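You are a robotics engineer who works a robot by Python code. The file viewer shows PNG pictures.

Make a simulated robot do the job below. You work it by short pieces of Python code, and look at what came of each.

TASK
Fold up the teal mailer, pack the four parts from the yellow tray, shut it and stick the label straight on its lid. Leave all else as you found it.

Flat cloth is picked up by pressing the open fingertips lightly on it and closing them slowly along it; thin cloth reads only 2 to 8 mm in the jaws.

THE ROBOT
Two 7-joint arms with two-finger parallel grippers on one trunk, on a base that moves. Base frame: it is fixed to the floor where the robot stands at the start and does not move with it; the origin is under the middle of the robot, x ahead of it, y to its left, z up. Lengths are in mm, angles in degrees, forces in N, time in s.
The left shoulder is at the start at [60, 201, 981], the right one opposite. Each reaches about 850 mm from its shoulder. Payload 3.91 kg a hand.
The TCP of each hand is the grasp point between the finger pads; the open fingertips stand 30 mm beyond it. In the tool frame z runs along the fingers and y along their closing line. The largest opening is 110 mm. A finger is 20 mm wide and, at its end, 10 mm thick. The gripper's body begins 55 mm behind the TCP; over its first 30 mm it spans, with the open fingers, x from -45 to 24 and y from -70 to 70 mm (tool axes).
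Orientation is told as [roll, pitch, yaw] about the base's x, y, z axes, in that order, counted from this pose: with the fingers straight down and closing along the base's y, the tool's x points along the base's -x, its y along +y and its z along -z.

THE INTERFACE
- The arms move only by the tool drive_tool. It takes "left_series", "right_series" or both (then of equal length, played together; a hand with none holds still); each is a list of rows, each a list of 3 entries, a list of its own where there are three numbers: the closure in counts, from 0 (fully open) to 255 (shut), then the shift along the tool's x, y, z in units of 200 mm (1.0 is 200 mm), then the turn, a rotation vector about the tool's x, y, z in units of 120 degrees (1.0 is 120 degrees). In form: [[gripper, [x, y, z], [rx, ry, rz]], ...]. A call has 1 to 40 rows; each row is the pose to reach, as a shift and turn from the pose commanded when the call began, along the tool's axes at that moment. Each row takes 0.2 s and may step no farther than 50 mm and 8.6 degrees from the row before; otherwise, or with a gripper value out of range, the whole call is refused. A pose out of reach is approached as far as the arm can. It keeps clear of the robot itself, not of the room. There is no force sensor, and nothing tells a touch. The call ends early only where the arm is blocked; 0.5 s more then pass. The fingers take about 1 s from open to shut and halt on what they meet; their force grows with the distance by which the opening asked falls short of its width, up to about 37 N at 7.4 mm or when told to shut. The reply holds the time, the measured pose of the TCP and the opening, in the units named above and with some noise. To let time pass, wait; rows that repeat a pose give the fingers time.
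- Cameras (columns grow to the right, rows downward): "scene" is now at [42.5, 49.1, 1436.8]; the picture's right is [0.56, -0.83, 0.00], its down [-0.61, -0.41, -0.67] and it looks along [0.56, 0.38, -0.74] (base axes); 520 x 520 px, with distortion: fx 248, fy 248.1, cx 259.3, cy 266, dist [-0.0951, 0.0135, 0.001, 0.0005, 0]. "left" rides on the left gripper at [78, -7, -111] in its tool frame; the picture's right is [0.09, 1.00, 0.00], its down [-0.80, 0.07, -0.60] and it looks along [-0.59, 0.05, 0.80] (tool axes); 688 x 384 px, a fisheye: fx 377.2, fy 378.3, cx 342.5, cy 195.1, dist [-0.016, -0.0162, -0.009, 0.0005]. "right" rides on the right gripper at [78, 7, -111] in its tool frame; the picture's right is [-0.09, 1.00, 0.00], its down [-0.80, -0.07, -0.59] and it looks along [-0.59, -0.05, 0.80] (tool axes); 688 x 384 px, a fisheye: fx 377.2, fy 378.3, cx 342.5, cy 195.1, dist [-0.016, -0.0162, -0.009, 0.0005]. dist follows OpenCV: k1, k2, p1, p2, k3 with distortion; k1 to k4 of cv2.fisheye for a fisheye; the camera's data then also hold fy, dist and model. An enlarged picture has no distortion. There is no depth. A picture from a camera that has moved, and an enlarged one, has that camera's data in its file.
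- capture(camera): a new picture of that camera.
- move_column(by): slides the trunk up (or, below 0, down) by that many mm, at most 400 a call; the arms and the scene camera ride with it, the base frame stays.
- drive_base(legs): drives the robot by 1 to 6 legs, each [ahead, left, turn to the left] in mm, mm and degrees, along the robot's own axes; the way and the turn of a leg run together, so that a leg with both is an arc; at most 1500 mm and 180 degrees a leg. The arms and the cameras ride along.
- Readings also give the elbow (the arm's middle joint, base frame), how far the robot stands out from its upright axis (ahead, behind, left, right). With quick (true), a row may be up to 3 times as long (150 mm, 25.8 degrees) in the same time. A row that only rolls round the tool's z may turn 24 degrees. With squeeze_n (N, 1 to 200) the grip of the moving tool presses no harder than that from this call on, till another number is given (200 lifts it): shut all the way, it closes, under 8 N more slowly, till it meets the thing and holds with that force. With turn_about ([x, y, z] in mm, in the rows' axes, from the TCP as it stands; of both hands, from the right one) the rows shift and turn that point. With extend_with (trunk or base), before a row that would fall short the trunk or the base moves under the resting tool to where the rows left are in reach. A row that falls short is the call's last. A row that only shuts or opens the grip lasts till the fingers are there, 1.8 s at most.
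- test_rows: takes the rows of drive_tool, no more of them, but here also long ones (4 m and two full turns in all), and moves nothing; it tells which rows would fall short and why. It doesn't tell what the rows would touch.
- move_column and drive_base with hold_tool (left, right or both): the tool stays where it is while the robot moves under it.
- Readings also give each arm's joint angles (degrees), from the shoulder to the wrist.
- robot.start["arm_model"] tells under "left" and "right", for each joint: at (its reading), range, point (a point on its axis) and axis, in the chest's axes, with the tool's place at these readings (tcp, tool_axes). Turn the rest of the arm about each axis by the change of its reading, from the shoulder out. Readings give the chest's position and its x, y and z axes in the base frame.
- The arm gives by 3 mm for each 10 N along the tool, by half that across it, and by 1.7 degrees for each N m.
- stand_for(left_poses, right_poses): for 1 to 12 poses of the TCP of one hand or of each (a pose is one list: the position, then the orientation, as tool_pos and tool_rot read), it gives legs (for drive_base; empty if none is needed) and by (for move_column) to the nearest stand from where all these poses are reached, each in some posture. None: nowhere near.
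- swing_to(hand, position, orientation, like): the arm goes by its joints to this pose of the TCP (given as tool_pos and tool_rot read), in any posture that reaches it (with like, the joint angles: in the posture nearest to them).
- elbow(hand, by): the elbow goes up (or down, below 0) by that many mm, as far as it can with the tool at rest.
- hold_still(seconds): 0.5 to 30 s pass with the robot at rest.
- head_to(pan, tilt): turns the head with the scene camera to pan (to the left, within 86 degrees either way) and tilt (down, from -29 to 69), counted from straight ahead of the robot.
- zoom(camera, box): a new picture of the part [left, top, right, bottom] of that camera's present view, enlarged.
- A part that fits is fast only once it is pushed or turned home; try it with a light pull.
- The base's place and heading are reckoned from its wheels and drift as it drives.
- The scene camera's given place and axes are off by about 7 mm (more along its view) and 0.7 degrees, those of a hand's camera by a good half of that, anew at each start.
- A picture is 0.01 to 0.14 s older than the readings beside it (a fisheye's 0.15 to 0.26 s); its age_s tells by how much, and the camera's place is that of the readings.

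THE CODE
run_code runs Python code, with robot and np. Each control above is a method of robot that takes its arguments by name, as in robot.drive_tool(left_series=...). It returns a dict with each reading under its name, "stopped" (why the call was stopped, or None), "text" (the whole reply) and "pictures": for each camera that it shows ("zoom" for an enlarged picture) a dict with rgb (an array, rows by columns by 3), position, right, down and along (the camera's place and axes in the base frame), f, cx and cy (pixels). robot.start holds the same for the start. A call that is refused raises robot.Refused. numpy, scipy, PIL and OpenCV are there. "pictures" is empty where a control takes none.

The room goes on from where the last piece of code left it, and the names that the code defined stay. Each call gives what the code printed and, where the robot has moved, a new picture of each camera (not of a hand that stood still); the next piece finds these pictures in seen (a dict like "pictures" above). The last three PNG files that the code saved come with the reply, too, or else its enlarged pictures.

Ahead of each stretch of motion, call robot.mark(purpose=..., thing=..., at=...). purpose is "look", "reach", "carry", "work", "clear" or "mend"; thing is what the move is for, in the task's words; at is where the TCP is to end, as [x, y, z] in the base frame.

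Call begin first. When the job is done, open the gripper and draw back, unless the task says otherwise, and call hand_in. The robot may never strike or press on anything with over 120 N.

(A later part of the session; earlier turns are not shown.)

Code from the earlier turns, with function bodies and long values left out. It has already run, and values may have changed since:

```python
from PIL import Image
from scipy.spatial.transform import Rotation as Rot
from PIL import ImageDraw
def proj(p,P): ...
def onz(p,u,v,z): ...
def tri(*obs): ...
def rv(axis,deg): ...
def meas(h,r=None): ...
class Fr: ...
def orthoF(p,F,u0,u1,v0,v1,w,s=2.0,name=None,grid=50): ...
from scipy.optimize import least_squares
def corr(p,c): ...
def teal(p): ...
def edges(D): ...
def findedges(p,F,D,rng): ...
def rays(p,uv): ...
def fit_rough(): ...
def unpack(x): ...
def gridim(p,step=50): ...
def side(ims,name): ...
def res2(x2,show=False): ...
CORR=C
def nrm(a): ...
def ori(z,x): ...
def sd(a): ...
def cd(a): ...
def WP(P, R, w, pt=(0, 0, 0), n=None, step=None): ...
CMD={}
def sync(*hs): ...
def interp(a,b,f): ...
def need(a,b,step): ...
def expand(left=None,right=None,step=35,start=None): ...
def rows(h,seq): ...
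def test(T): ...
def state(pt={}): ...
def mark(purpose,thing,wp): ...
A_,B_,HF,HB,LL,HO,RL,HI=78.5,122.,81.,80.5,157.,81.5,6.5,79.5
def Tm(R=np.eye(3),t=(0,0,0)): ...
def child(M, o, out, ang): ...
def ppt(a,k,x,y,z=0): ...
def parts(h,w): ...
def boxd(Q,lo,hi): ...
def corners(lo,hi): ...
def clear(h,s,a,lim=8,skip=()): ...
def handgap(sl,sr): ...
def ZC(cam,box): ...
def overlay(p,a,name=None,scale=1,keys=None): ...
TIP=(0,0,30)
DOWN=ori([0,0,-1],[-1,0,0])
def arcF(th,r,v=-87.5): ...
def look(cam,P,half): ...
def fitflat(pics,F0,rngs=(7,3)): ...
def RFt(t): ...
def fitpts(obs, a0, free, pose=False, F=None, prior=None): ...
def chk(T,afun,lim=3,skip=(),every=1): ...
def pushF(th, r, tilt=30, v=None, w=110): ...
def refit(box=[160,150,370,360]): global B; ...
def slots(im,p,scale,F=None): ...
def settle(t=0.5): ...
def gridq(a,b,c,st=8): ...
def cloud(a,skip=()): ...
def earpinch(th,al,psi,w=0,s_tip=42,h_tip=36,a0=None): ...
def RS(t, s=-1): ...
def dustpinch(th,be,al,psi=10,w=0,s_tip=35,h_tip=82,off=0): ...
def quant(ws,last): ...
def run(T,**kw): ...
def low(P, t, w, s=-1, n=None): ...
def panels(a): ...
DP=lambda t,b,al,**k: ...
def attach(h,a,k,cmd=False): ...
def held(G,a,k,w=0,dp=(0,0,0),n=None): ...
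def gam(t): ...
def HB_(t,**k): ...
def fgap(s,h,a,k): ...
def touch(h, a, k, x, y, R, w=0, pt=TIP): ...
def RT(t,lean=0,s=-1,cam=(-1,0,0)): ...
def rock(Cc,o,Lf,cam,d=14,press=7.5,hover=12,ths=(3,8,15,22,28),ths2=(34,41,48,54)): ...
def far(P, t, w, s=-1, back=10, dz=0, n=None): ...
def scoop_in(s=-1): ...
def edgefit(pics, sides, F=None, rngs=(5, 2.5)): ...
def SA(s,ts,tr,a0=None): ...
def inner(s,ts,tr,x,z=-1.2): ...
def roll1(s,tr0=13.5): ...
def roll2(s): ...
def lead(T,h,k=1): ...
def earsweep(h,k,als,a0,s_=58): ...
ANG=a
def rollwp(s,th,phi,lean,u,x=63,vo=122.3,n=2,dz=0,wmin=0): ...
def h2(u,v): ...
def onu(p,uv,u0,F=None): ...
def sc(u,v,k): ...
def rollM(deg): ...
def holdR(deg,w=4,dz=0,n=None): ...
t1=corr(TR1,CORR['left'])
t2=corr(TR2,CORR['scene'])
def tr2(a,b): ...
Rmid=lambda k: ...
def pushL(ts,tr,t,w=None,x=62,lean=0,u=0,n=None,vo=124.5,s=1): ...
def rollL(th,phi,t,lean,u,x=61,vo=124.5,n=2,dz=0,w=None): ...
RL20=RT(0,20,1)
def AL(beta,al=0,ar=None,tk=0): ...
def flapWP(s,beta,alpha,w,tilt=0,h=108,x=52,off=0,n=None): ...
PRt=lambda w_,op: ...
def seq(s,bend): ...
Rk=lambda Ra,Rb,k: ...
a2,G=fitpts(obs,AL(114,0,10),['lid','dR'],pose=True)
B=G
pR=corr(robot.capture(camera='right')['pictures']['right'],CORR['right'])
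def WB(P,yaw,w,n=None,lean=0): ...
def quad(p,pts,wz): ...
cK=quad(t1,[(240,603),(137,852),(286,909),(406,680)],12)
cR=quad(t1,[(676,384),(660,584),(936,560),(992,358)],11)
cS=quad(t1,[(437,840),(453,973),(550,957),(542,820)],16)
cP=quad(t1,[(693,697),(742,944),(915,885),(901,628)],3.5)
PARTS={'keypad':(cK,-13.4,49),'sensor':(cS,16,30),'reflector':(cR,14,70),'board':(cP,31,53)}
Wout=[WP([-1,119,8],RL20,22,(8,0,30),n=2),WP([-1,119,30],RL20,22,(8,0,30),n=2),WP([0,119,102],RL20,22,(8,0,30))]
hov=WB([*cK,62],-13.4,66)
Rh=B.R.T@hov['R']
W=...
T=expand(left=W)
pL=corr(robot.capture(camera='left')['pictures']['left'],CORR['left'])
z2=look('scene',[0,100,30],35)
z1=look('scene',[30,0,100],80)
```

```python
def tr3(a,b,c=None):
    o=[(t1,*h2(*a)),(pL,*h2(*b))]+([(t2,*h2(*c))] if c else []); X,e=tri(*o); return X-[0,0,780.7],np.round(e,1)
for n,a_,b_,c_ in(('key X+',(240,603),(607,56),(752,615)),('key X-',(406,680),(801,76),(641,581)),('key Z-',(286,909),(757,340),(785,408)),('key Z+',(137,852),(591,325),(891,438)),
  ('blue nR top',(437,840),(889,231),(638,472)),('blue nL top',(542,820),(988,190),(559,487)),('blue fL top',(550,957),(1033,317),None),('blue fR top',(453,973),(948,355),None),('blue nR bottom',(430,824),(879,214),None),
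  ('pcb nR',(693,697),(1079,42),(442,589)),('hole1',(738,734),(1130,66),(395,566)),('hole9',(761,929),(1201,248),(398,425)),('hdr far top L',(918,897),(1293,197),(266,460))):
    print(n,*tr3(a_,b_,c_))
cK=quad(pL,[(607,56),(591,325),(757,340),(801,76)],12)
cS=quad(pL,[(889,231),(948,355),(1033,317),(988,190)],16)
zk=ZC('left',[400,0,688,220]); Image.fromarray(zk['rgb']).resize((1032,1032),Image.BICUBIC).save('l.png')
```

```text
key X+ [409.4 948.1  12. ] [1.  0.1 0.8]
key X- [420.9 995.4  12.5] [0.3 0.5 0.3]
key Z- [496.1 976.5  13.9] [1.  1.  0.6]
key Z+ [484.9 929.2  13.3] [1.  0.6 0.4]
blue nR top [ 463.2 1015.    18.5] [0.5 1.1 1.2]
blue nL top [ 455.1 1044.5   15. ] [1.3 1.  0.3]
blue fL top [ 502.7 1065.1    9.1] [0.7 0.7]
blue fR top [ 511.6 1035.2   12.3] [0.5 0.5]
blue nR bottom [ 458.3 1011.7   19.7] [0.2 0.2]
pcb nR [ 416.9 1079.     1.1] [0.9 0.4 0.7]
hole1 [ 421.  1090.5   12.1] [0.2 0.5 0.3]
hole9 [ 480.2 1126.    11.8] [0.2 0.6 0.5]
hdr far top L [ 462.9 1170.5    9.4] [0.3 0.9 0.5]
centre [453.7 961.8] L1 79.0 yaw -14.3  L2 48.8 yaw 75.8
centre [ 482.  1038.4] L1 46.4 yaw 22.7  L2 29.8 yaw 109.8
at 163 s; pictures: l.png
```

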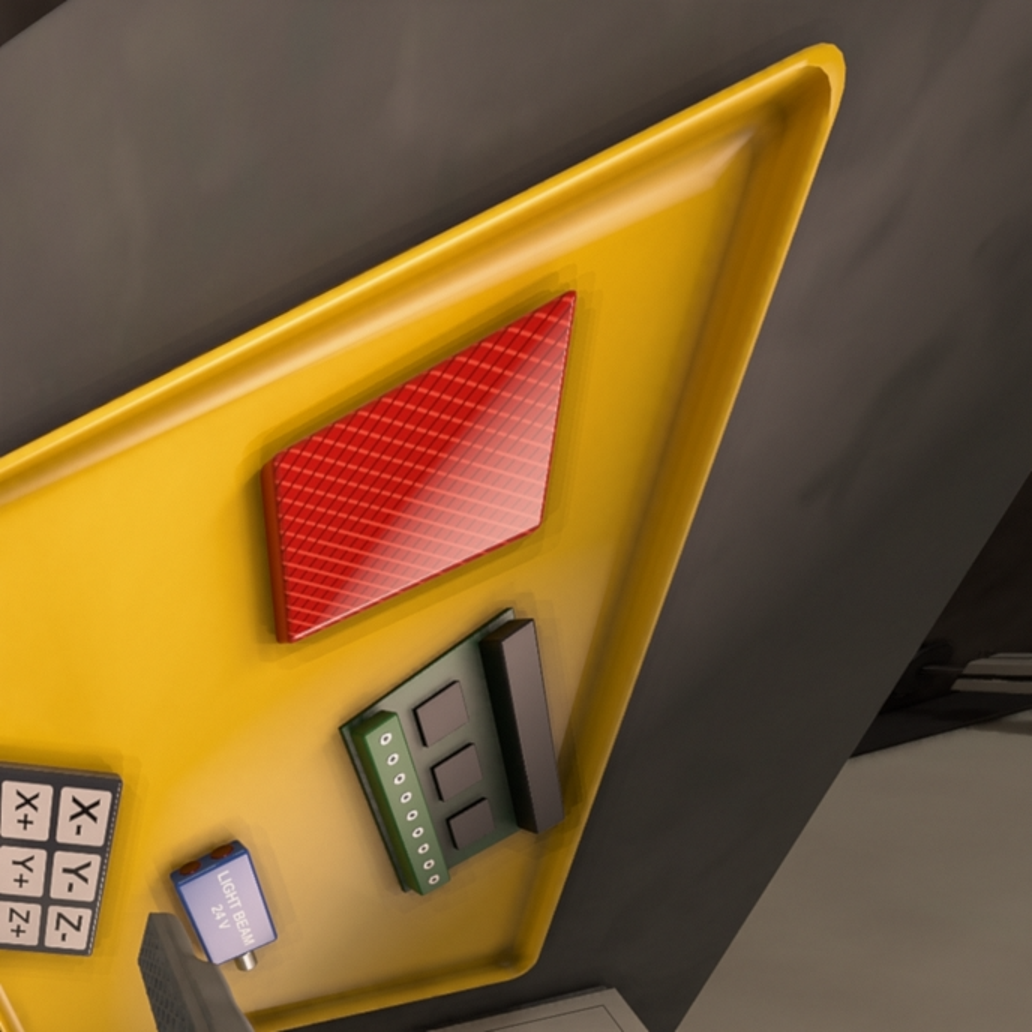

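```python
for n,a_,b_,c_ in(('red nR',(676,384),(273,462),(404,768)),('red fR',(660,584),(289,641),(443,658)),('red fL',(936,560),(541,525),(238,690)),('red nL',(992,358),(575,293),(192,803)),('pcb nR',(693,697),(340,727),(442,589)),('pcb nL',(901,628),(511,608),(273,647)),('hdr nL',(915,655),(533,622),(256,628)),('hdr fL',(918,897),(563,820),(266,460))):
    X,e=tri((t1,*h2(*a_)),(zk,*sc(*b_,1.5)),(t2,*h2(*c_))); print(n,X-[0,0,780.7],np.round(e,1))
def WBX(u,v,wz,op,n=None,step=None,yaw=0): return WP([u,v,wz],rv([0,0,1],yaw)@DOWN,op,TIP,n=n,step=step)
def pick(name,c,yaw,wd,wz=4.5,n=3,sq=15):
    g=WB([*c,wz],yaw,CMD['left']['w'],n=n)
    T=expand(left=[g,dict(g,w=0,n=1)]); r=run(T,squeeze_n=sq); w_=r['left_width']; print(name,'grip',w_,'err',meas('left')[0]-CMD['left']['p'])
    return abs(w_-wd)<4
def carryW(c,yaw,u,v,wz=5.6):
    l=B.l([c[0],c[1],780]); y=yaw-B.yaw
    return [WBX(l[0],l[1]-4,32,0,n=2,yaw=y),WBX(l[0]*.8+u*.2,l[1]-70,80,0,yaw=y*.85),WBX(u,200,104,0,yaw=y*.25,step=48),WBX(u,v+14,102,0,step=42),WBX(u,v,80,0),WBX(u,v,20,0),WBX(u,v,wz,0,n=2)]
cK=np.array([453.5,962.2])
Wc=carryW(cK,-14,26,-7)
Tt=expand(left=[WB([*cK,4.5],-14,49)]+[dict(w,w=49) for w in Wc]); chk({'left':Tt['left']},AL(101,0,15.5),4); print(min(handgap(s_,CMD['right']) for s_ in Tt['left']))
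mark('reach','keypad in the yellow tray',WB([*cK,4.5],-14,66))
if pick('keypad',cK,-14,49):
    mark('carry','keypad into the teal mailer',Wc[-1])
    run(expand(left=Wc)); state()
    Image.fromarray(robot.capture(camera='left')['pictures']['left']['rgb']).resize((1376,768),Image.BICUBIC).save('l.png')
```

```text
red nR [ 344.8 1039.3   14. ] [1.4 1.  0.5]
red fR [ 386.8 1052.7   11. ] [1.1 1.  0.2]
red fL [ 369.9 1119.9   11. ] [0.4 0.2 0.5]
red nL [ 328.  1107.    13.4] [0.9 0.3 0.8]
pcb nR [ 417.  1079.3    0.9] [0.9 0.3 0.6]
pcb nL [ 388.9 1124.5    4.7] [0.8 0.1 0.7]
hdr nL [ 393.2 1127.5   11.6] [0.5 0.1 0.3]
hdr fL [ 462.4 1170.     9.9] [0.1 0.4 0.3]
left 21 [('f+', 'base', 2.7), ('f-', 'base', 2.7)]
(49.9, 'wrist', 'body')
keypad grip 49.3 err [-0.1 -0.2  0.1]
t 170.0 stopped None chest z 981.3
  left pt [26.  -7.6  7.1] err [ 0.  -0.4  1.5] rot err [-0.4  0.1  0. ] w 49.0 q [-31.  48.  -8.  96. -16.  46.  36.]
  right pt [  85.4 -162.4  189.6] err [ 0.1  0.3 -1. ] rot err [-0.1  0.3  0. ] w 2.1 q [-14.  39.   4.  66. -18.  92. -52.]
at 170 s; pictures: scene, left, l.png
```

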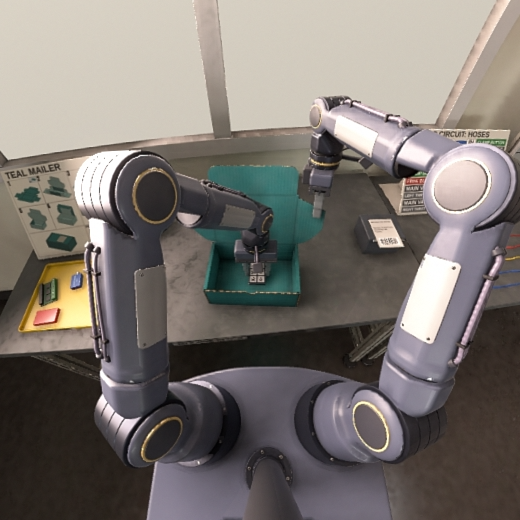

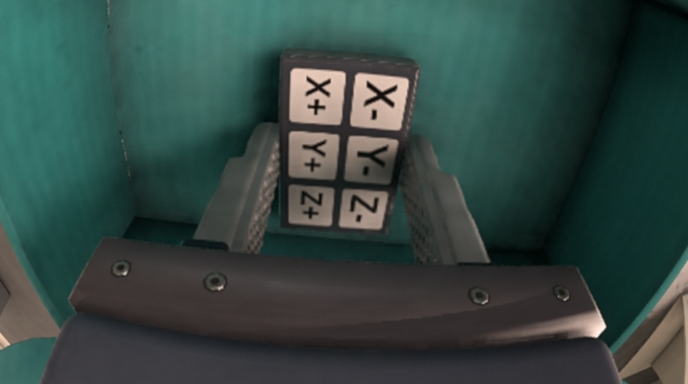

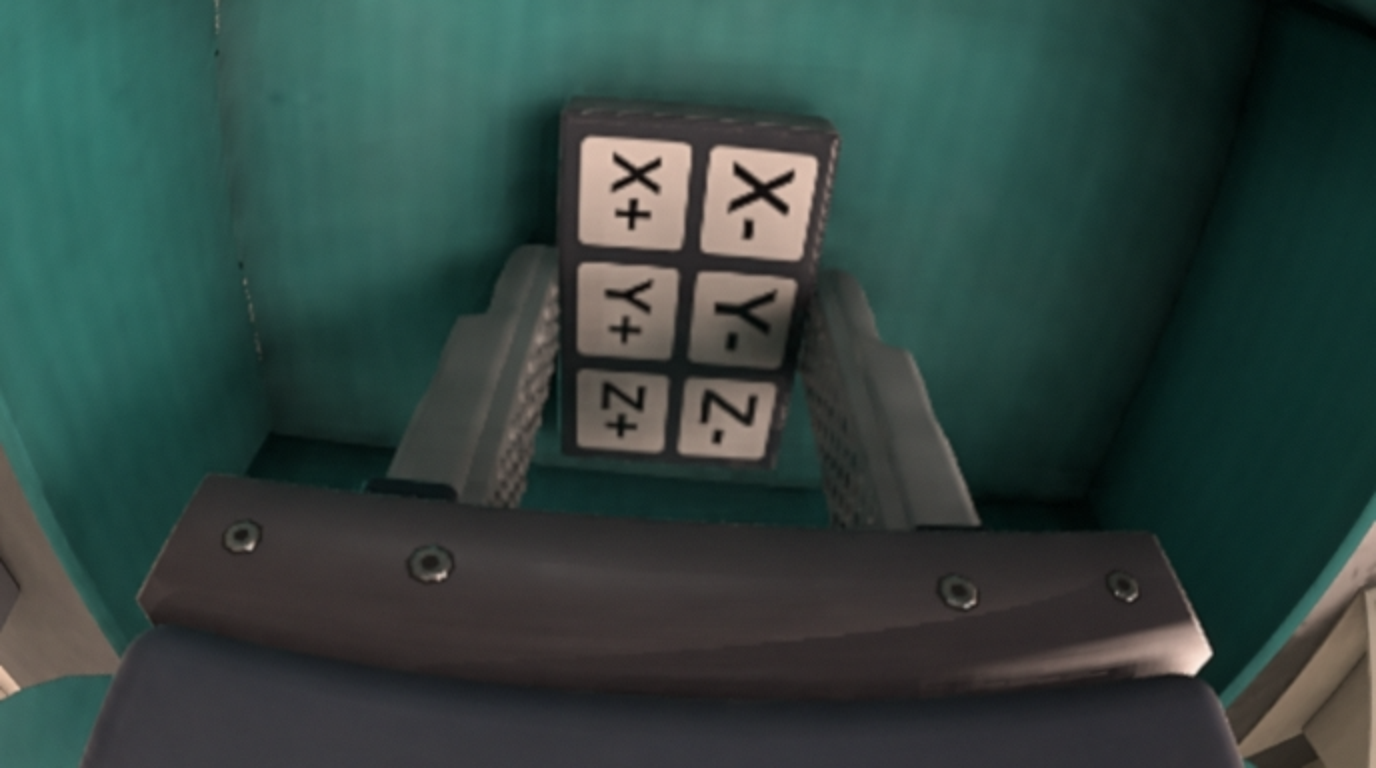

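```python
def enh(a,g=0.6):
    a=a.astype(float); return np.clip((a/np.percentile(a,99.7))**g*255,0,255).astype(np.uint8)
za=look('left',[42,115,3],50); zb=look('left',[-42,115,3],50); zc=look('left',[42,-115,3],50)
for z,n in((za,'a.png'),(zb,'b.png'),(zc,'c.png')):
    im=Image.fromarray(enh(z['rgb'])); im.save(n)
```

```text
at 170 s; pictures: a.png, b.png, c.png
```

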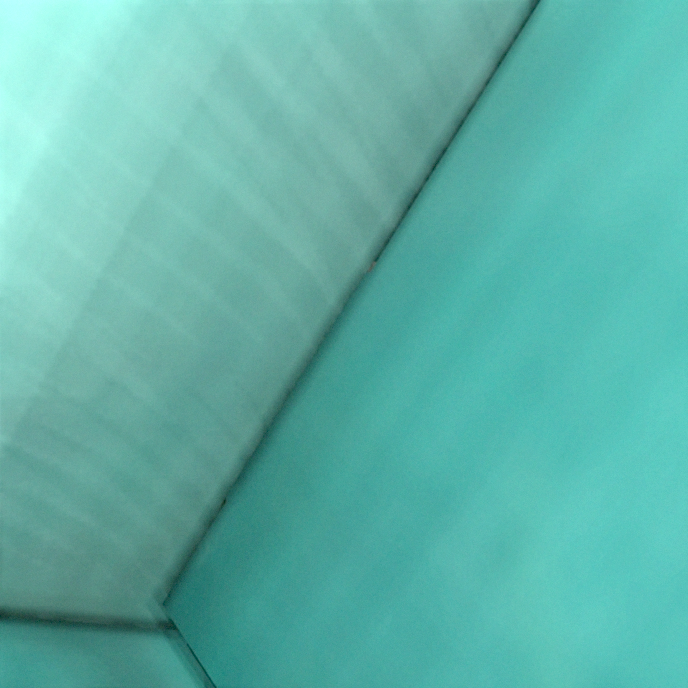

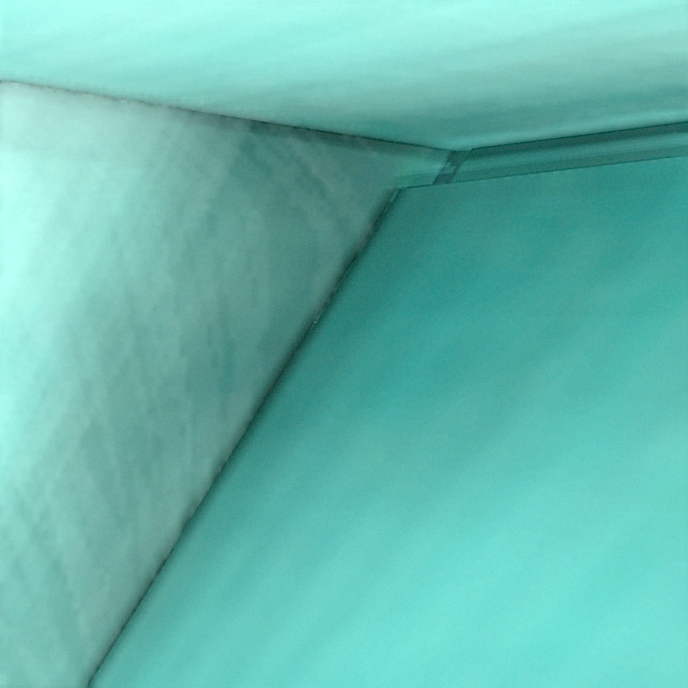

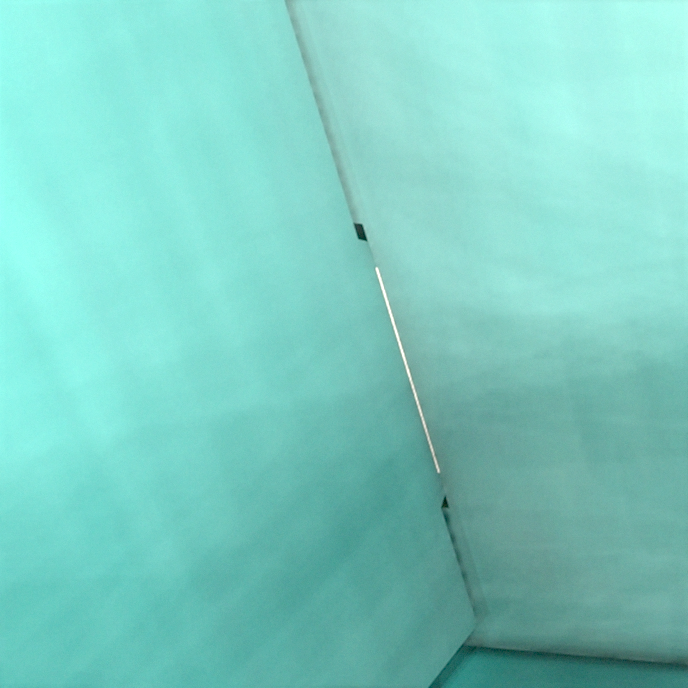

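```python
def fetchW(u,v,op_rel,c,yaw,op,wh=45):
    l=B.l([c[0],c[1],780]); y=yaw-B.yaw
    return [WBX(u,v,6.5,op_rel,n=1),WBX(u,v,22,op_rel,n=1),WBX(u,v,82,op_rel),WBX(u,v+16,103,op_rel),WBX(u,200,104,op,yaw=y*.25,step=42),WBX(l[0]*.8+u*.2,l[1]-60,80,op,yaw=y*.9,step=48),WBX(l[0],l[1]-2,wh,op,yaw=y)]
def release(op):
    c=dict(CMD['left'],w=op,n=1,step=None); return run(expand(left=[c]))
cS=np.array([481.8,1038.8])
Wf=fetchW(26,-7,60,cS,21,48)[1:]
T=expand(left=Wf,start={'left':dict(CMD['left'],w=60)}); chk(T,AL(101,0,15.5),2.5)
mark('clear','keypad',Wf[2]); release(60)
mark('reach','blue sensor in the yellow tray',WB([*cS,4],21,48))
run(expand(left=Wf)); 
pL=corr(robot.capture(camera='left')['pictures']['left'],CORR['left'])
im=Image.fromarray(pL['rgb']).resize((1376,768),Image.BICUBIC); d=ImageDraw.Draw(im)
def drawrect(d,p,c,yaw,L,Wd,wz,k=2,col='red'):
    e=np.array([cd(yaw),sd(yaw)]);f=np.array([-sd(yaw),cd(yaw)])
    Q=np.array([[*(c+e*L/2*i+f*Wd/2*j),780.7+wz] for i,j in((1,1),(1,-1),(-1,-1),(-1,1),(1,1))]); d.line([tuple(q) for q in (proj(p,Q)+.5)*k-.5],fill=col)
drawrect(d,pL,cS,21,48,30,15); drawrect(d,pL,np.array([437.5,1124.5]),31.3,82,53,2.5); drawrect(d,pL,np.array([357,1080]),14,44,70,11.5)
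im.save('l.png'); state()
```

```text
t 175.5 stopped None chest z 980.7
  left pt [-10.7 560.8  45.5] err [ 2.1 -1.2  0.5] rot err [-0.4 -0.  -0.2] w 48.1 q [ 32.  37. -19.  66.  -2.  64. -29.]
  right pt [  84.7 -161.6  190.8] err [-0.6  1.   0.2] rot err [-0.1  0.3  0. ] w 2.1 q [-13.  39.   4.  66. -18.  92. -52.]
at 176 s; pictures: scene, left, l.png
```

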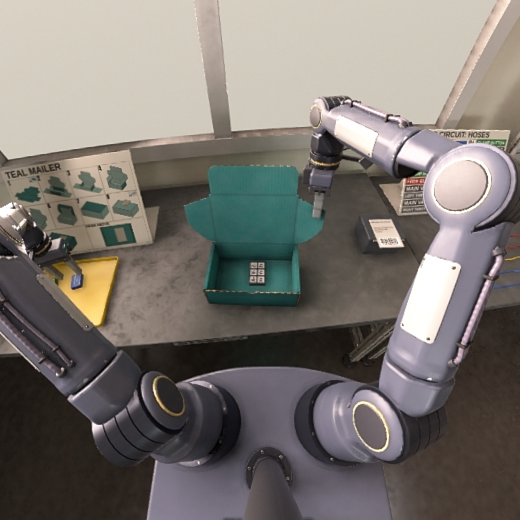

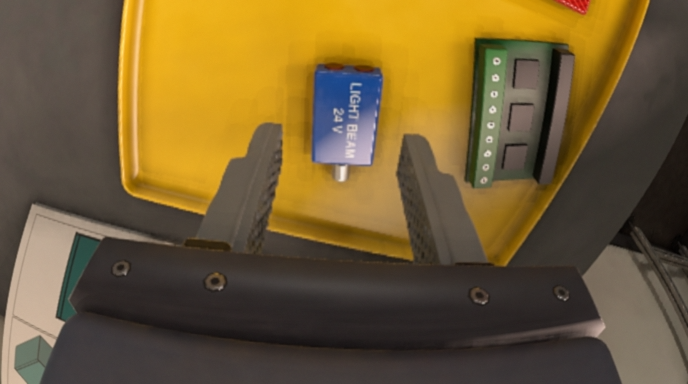

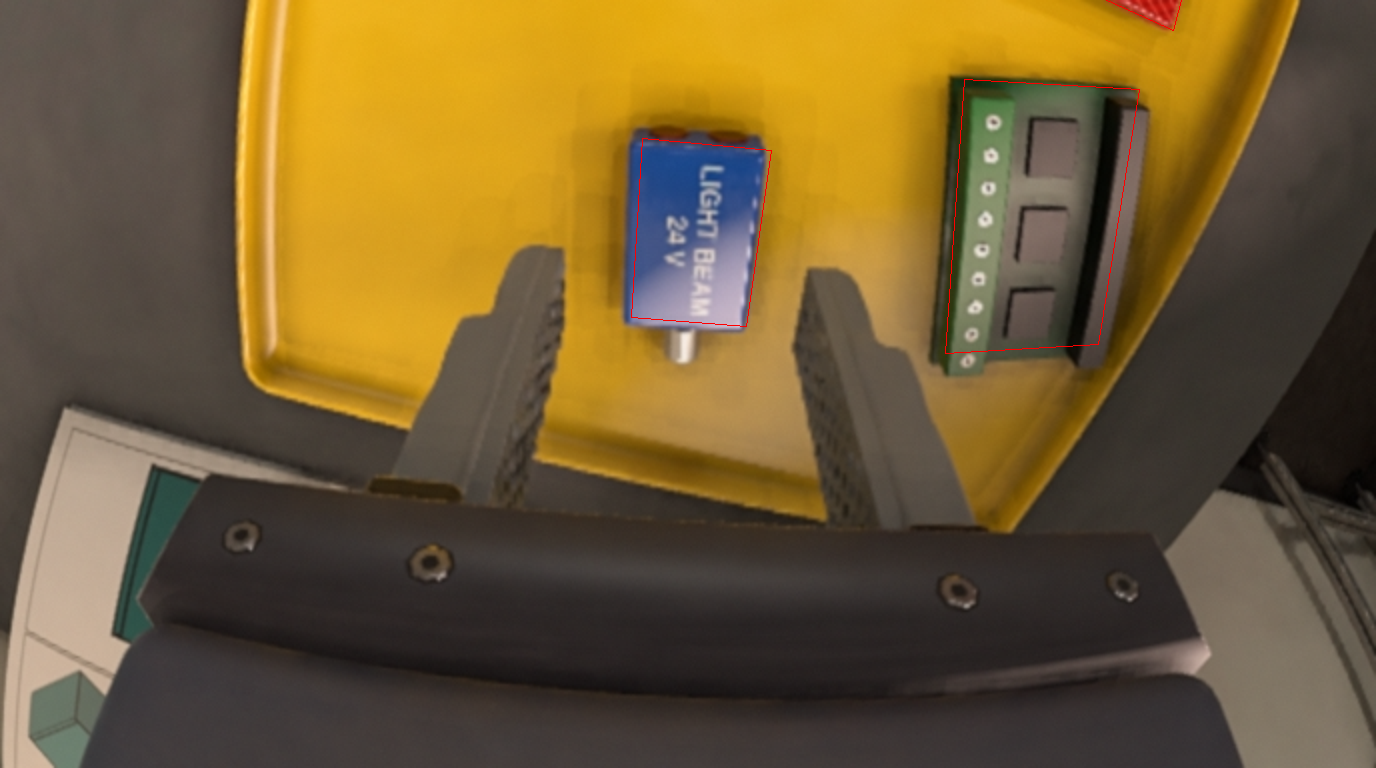

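```python
cS=np.array([482.6,1037.8])
Wc=carryW(cS,21,-15,-67,wz=6.0)
Tt=expand(left=[WB([*cS,4.5],21,30)]+[dict(w,w=30) for w in Wc]); chk({'left':Tt['left']},AL(101,0,15.5),2.5); print(min(handgap(s_,CMD['right']) for s_ in Tt['left'])); test(Tt)
mark('reach','blue sensor in the yellow tray',WB([*cS,4.5],21,48))
if pick('sensor',cS,21,30,n=2):
    mark('carry','blue sensor into the teal mailer',Wc[-1])
    run(expand(left=Wc)); state()
```

```text
(21.8, 'wrist', 'body')
test: 26 rows; every row is in reach
sensor grip 31.1 err [ 0.3  0.5 -0.4]
t 183.8 stopped None chest z 981.1
  left pt [-15.8 -67.3   9.1] err [-0.9 -0.3  3.1] rot err [-0.  -0.1 -0.2] w 31.1 q [-37.  49.  -4.  98. -19.  46.  48.]
  right pt [  85.1 -163.7  190.1] err [-0.3 -1.1 -0.5] rot err [0.1 0.2 0. ] w 2.1 q [-13.  39.   4.  66. -18.  92. -52.]
at 184 s; pictures: scene, left
```

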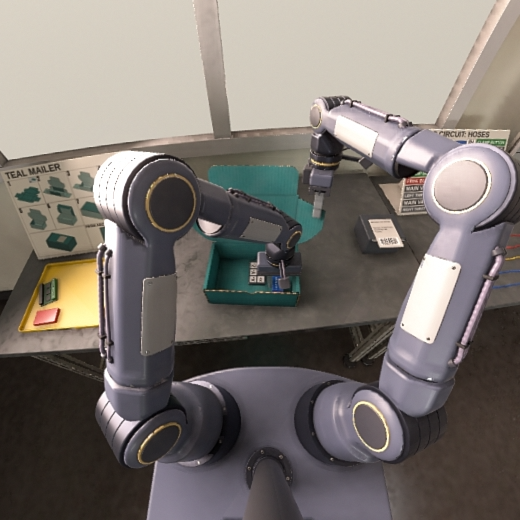

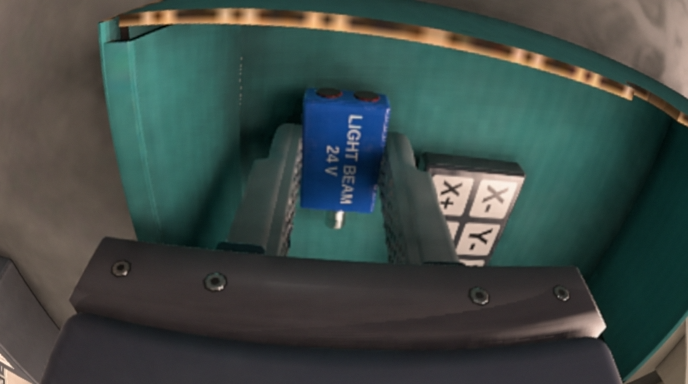

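```python
za=ZC('left',[85,0,165,70]); Image.fromarray(enh(za['rgb'])).save('a.png')
zb=ZC('left',[205,40,275,125]); Image.fromarray(enh(zb['rgb'])).save('b.png')
cR=np.array([357,1079.5])
Wf=fetchW(-15,-67,42,cR,14.5,86)[1:]
T=expand(left=Wf,start={'left':dict(CMD['left'],w=42)}); chk(T,AL(101,0,15.5),2.5); print(min(handgap(s_,CMD['right']) for s_ in T['left']))
mark('clear','blue sensor',Wf[2]); release(42)
mark('reach','red reflector in the yellow tray',WB([*cR,4],14.5,86))
run(expand(left=Wf)); 
pL=corr(robot.capture(camera='left')['pictures']['left'],CORR['left'])
im=Image.fromarray(pL['rgb']).resize((1376,768),Image.BICUBIC); d=ImageDraw.Draw(im)
drawrect(d,pL,np.array([439,1124]),31.3,86,54,2.5); drawrect(d,pL,cR,14.5,44,70,11.5,col='white')
im.save('l.png'); state()
```

```text
(22.2, 'wrist', 'rail')
t 190.0 stopped None chest z 983.0
  left pt [-135.6  608.    46. ] err [-0.  -0.8  1. ] rot err [-0.3  0.  -0.3] w 85.7 q [ 42.  29. -24.  76.   2.  60. -52.]
  right pt [  85.2 -161.7  189.5] err [-0.2  0.9 -1.1] rot err [0.1 0.2 0. ] w 2.1 q [-13.  39.   4.  66. -18.  92. -52.]
at 190 s; pictures: scene, left, a.png, b.png, l.png
```

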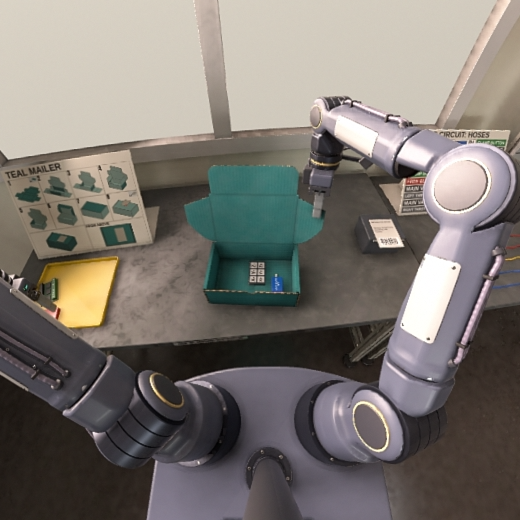

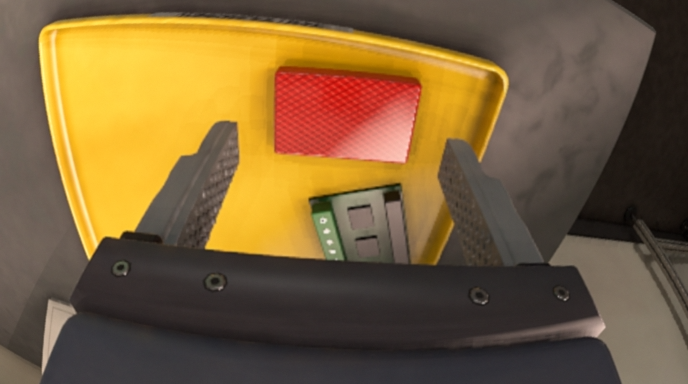

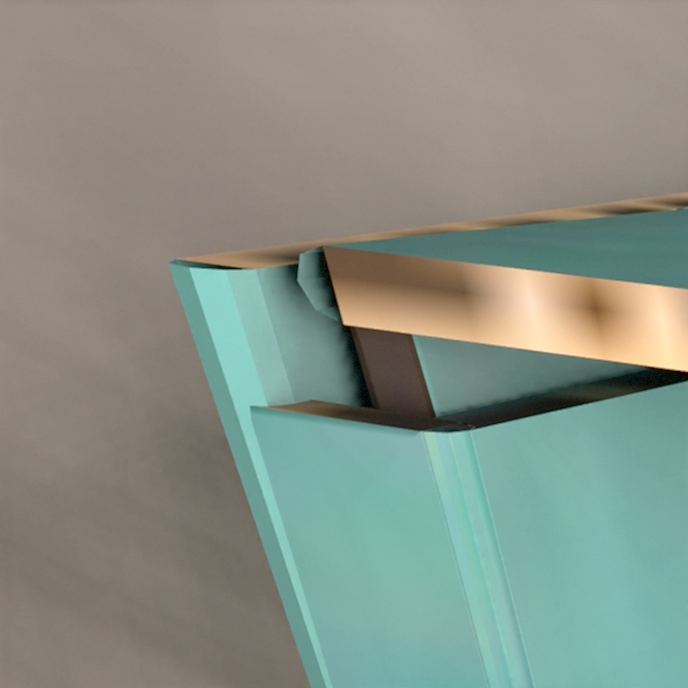

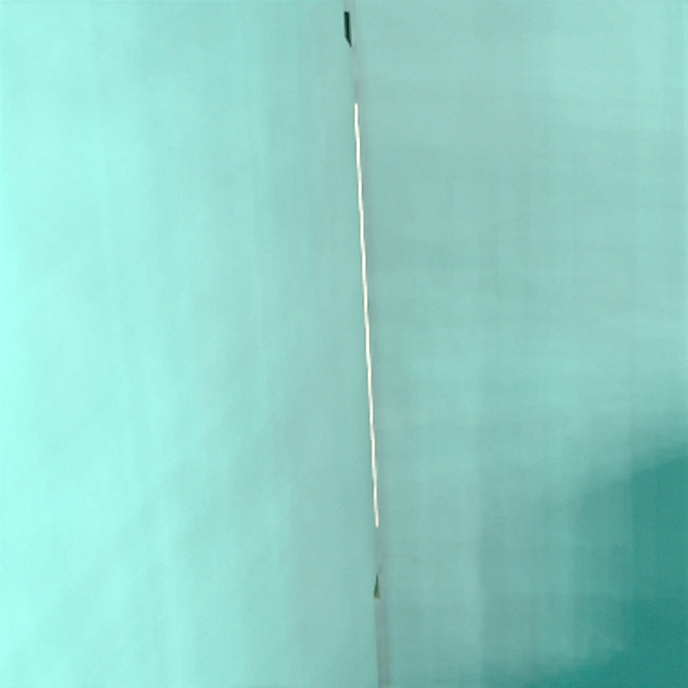

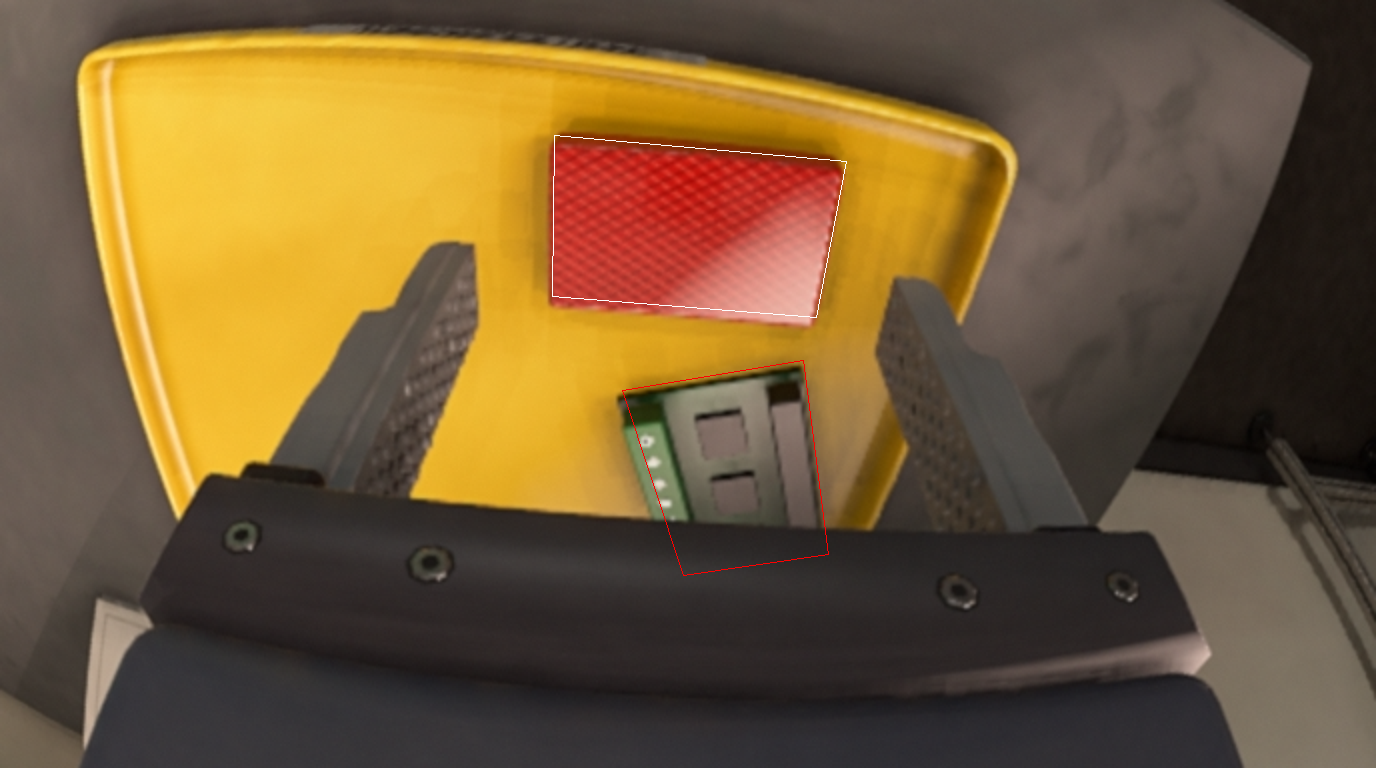

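```python
cR=np.array([358.2,1079.0])
Wc=carryW(cR,14.5,-42,42,wz=7.0); Wc[2]=WBX(-42,215,104,0,yaw=3,step=48)
Tt=expand(left=[WB([*cR,4.5],14.5,70)]+[dict(w,w=70) for w in Wc]); chk({'left':Tt['left']},AL(101,0,15.5),2.5)
mark('reach','red reflector in the yellow tray',WB([*cR,4.5],14.5,86))
if pick('reflector',cR,14.5,70,n=2):
    mark('carry','red reflector into the teal mailer',Wc[-1])
    run(expand(left=Wc)); state()
```

```text
reflector grip 69.4 err [ 0.3 -1.   0.1]
t 197.5 stopped None chest z 981.5
  left pt [-41.9  41.6   8. ] err [ 0.1 -0.2  1. ] rot err [-0.4  0.  -0.2] w 69.3 q [-28.  37.  -7. 114. -23.  38.  40.]
  right pt [  84.3 -162.9  188.7] err [-1.1 -0.3 -1.9] rot err [0.1 0.2 0. ] w 2.1 q [-13.  39.   4.  66. -18.  92. -52.]
at 198 s; pictures: scene, left
```

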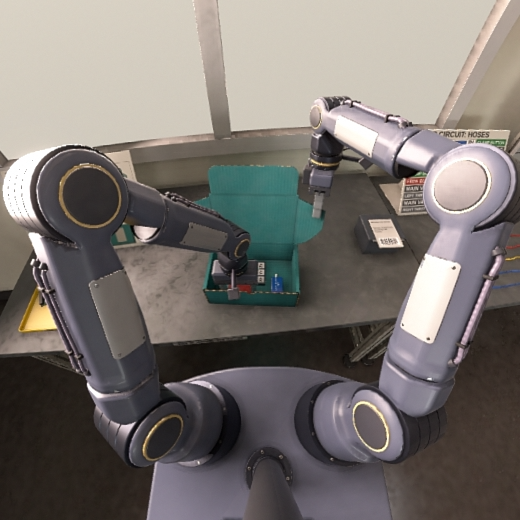

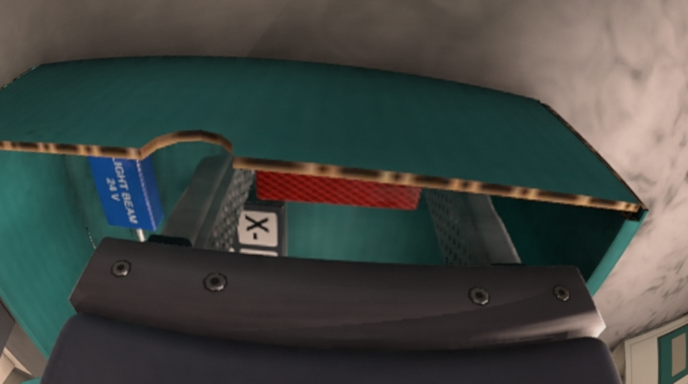

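```python
cP=np.array([439.8,1123.6])
Wf=fetchW(-42,42,80,cP,31.3,66,wh=40)[1:]; Wf[3]=WBX(-42,215,104,66,yaw=7,step=42)
T=expand(left=Wf,start={'left':dict(CMD['left'],w=80)}); chk(T,AL(101,0,15.5),2.5)
mark('clear','red reflector',Wf[2]); release(80)
mark('reach','circuit board in the yellow tray',WB([*cP,4],31.3,66))
run(expand(left=Wf)); settle()
pL=corr(robot.capture(camera='left')['pictures']['left'],CORR['left'])
zz=ZC('left',[230,10,470,250])
im=Image.fromarray(zz['rgb']).resize((1376,1376),Image.BICUBIC); d=ImageDraw.Draw(im)
drawrect(d,zz,cP,31.3,86,54,2.5)
f=np.array([-sd(31.3),cd(31.3)])
for s_ in(1,-1): drawrect(d,zz,cP+s_*f*38,31.3,20,10,4,col='blue')
im.save('l.png'); state()
```

```text
t 203.7 stopped None chest z 981.8
  left pt [-49.8 648.5  40.4] err [ 0.9 -0.3  0.4] rot err [-0.3  0.1 -0.3] w 66.3 q [ 42.  44. -22.  50.   4.  72. -30.]
  right pt [  85.7 -162.6  189.4] err [ 0.3 -0.  -1.2] rot err [0.1 0.2 0. ] w 2.1 q [-13.  39.   4.  66. -18.  92. -52.]
at 204 s; pictures: scene, left, l.png
```

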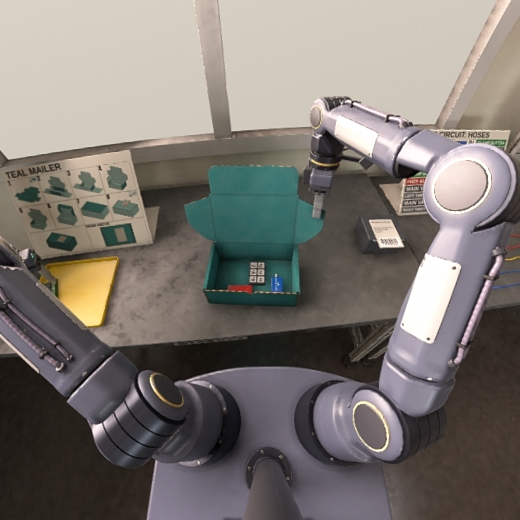

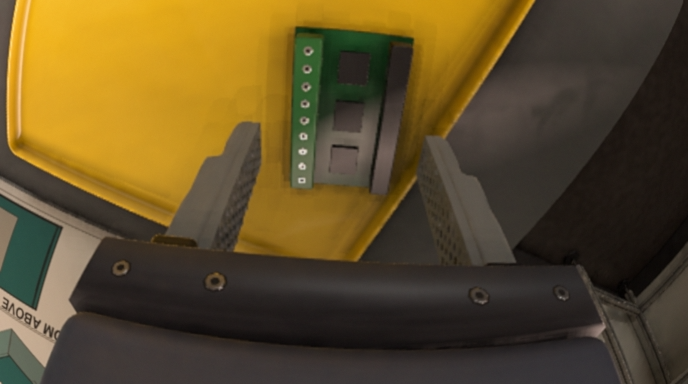

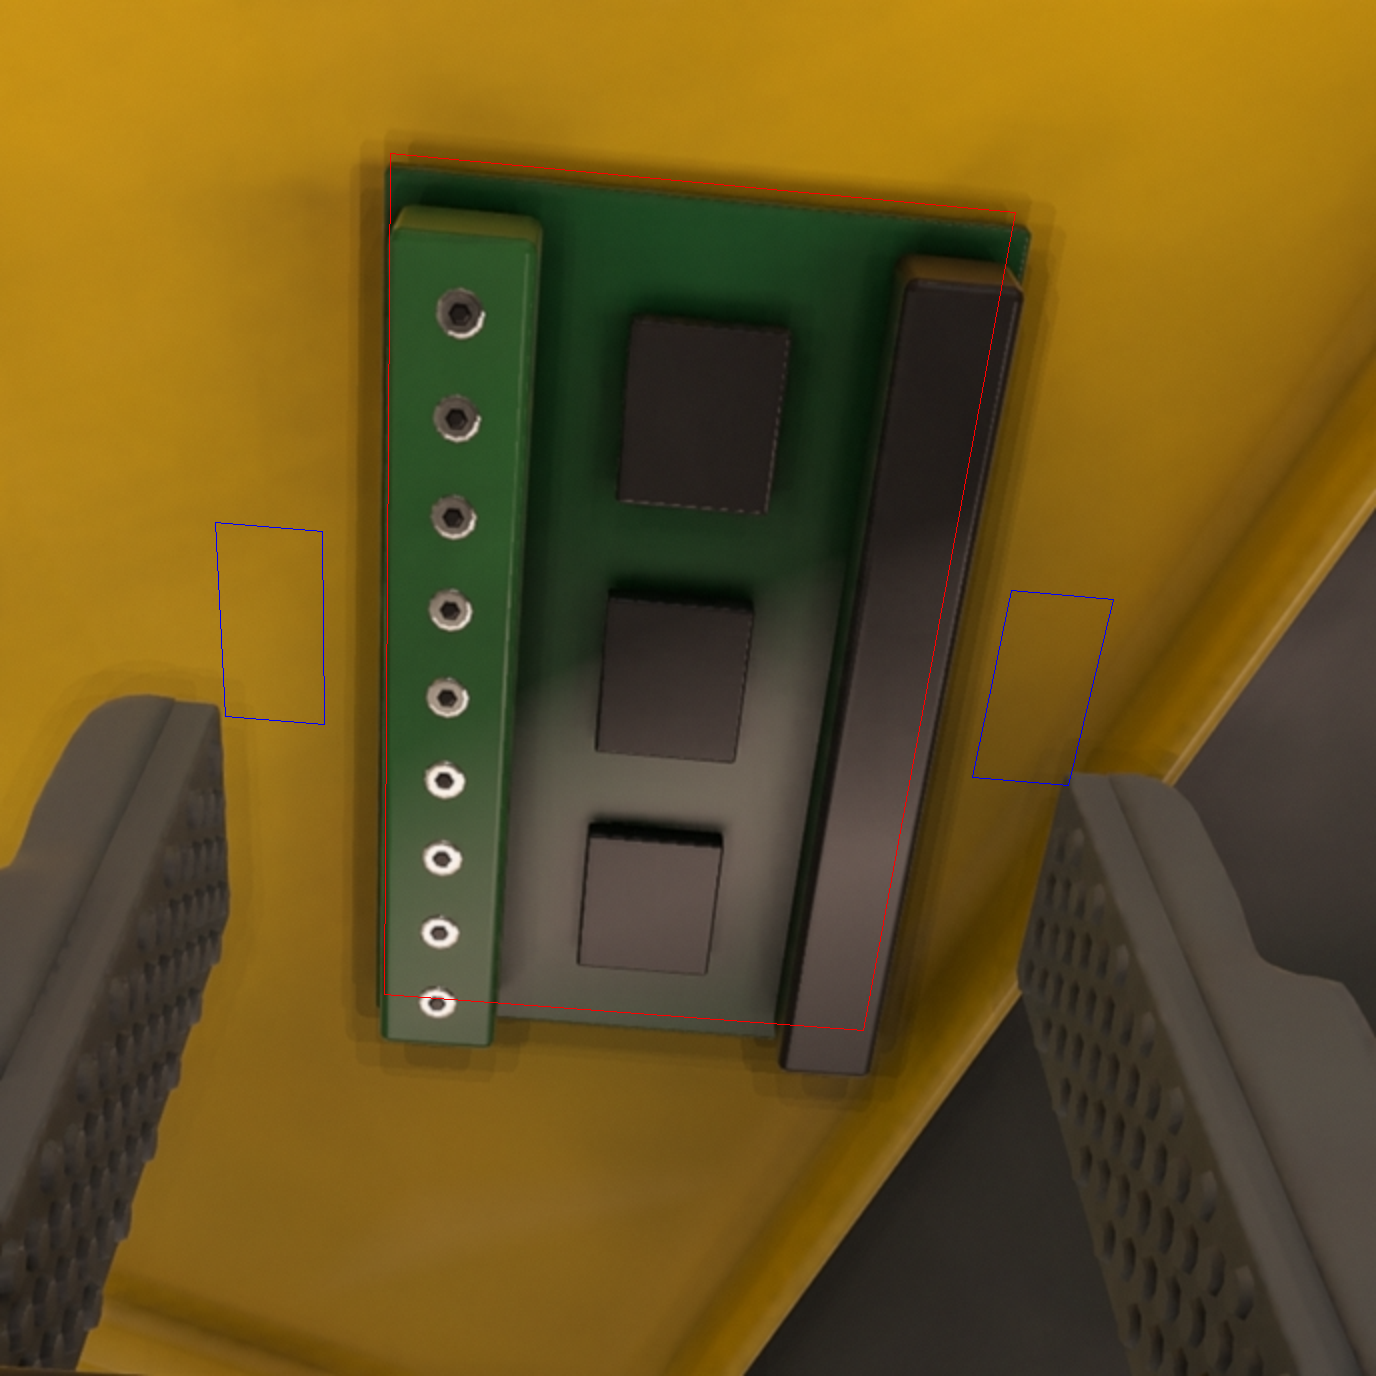

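```python
z1=look('scene',[30,0,100],80)
im=overlay(z1,AL(101,0,15.5),None,2); d=ImageDraw.Draw(im)
drawrect(d,z1,B.w([28,64,0])[:2],B.yaw,88,55.5,5); im.save('s.png')
```

```text
at 204 s; pictures: s.png
```

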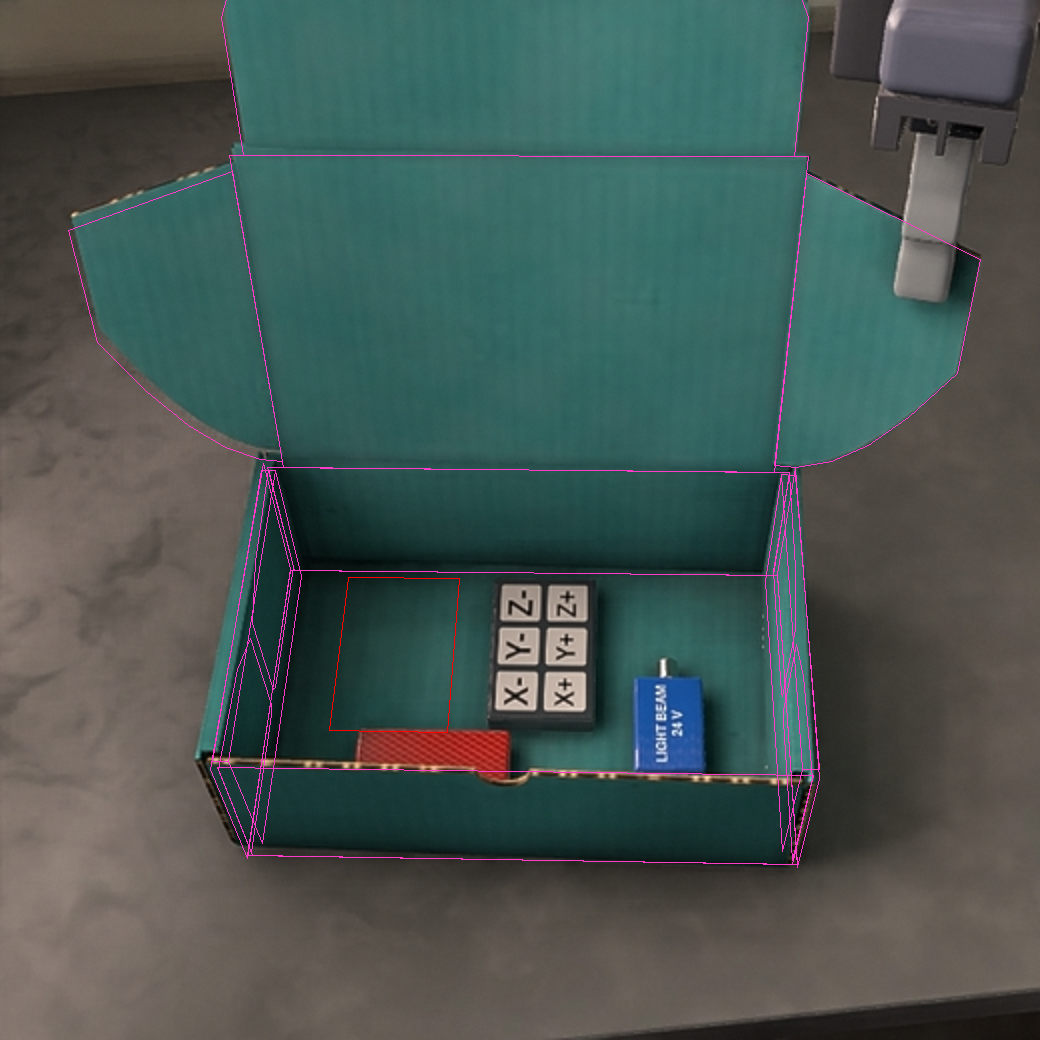

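```python
def fit6(obs,a0,free,F=None,w6=(1e-3,1e-3,1e-3,1e-3,1e-3,1e-3)):
    F=F or B
    def un(x):
        a=dict(a0); a.update(dict(zip(free,x[6:]))); a['M']=Tm(Rot.from_rotvec(np.radians(x[3:6])).as_matrix(),x[:3]); return a
    def res(x):
        P=panels(un(x)); o=[]
        for p,uv,k,q in obs:
            X=F.w((P[k][0]@np.r_[q,1])[:3]); o+=list((proj(p,X)[0]-uv)*np.linalg.norm(X-p['position'])/p['f'])
        return np.r_[o,x[:6]*w6,(x[6:]-[a0.get(k,0) for k in free])/100]
    s=least_squares(res,np.r_[np.zeros(6),[a0.get(k,0.) for k in free]],loss='soft_l1'); print('t,r',s.x[:6],{k:round(float(v),1) for k,v in zip(free,s.x[6:])},'res',np.round(s.fun[:2*len(obs)],1)); return un(s.x),s.x
pR=corr(robot.capture(camera='right')['pictures']['right'],CORR['right'])
obs=[(z1,h2(208,759),'f',(HF+1,-120.4,-2)),(z1,h2(806,780),'f',(HF+1,120.4,-2)),(z1,h2(238,843),'f',(-1,-121,-3.5)),(z1,h2(790,864),'f',(-1,121,-3.5)),
(z1,h2(233,146),'lid',(157,112.5,0)),(z1,h2(806,158),'lid',(157,-112.5,0)),(z1,h2(73,215),'dL',(71.3,-123.5,0)),(z1,h2(980,259),'dR',(71.3,123.5,0)),(z1,h2(281,456),'lid',(0,112.5,0)),(z1,h2(775,469),'lid',(0,-112.5,0))]
a6,x6=fit6(obs,AL(101,0,15.5),['lid','dR'])
a6,x6=fit6(obs,AL(101,0,15.5),['lid','dR'],w6=(1e-3,1e-3,5,5,5,1e-3))
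overlay(pR,a6,'r.png',2,keys=['lid','tuck','dR','dL','b','rR','oR'])
```

```text
t,r [ 6.8  2.9 -1.8  0.3 -1.3 -1.1] {'lid': -11.5, 'dR': 13.4} res [ 0.3 -0.4 -0.8 -0.6  2.4  2.2 -3.1  1.5 -0.1 -0.4  1.6 -0.5 -0.5  0.6  0.2  0.   1.1 -0.4 -1.5 -0.2]
t,r [ 4.4  2.3  0.   0.  -0.1 -1.3] {'lid': -10.5, 'dR': 14.1} res [-0.4 -1.7 -0.3 -1.9  1.9  2.7 -2.1  2.2 -0.2 -0.3  1.3 -0.9 -0.3  1.   0.2  0.   1.6  0.1 -1.   0. ]
at 204 s; pictures: r.png
```

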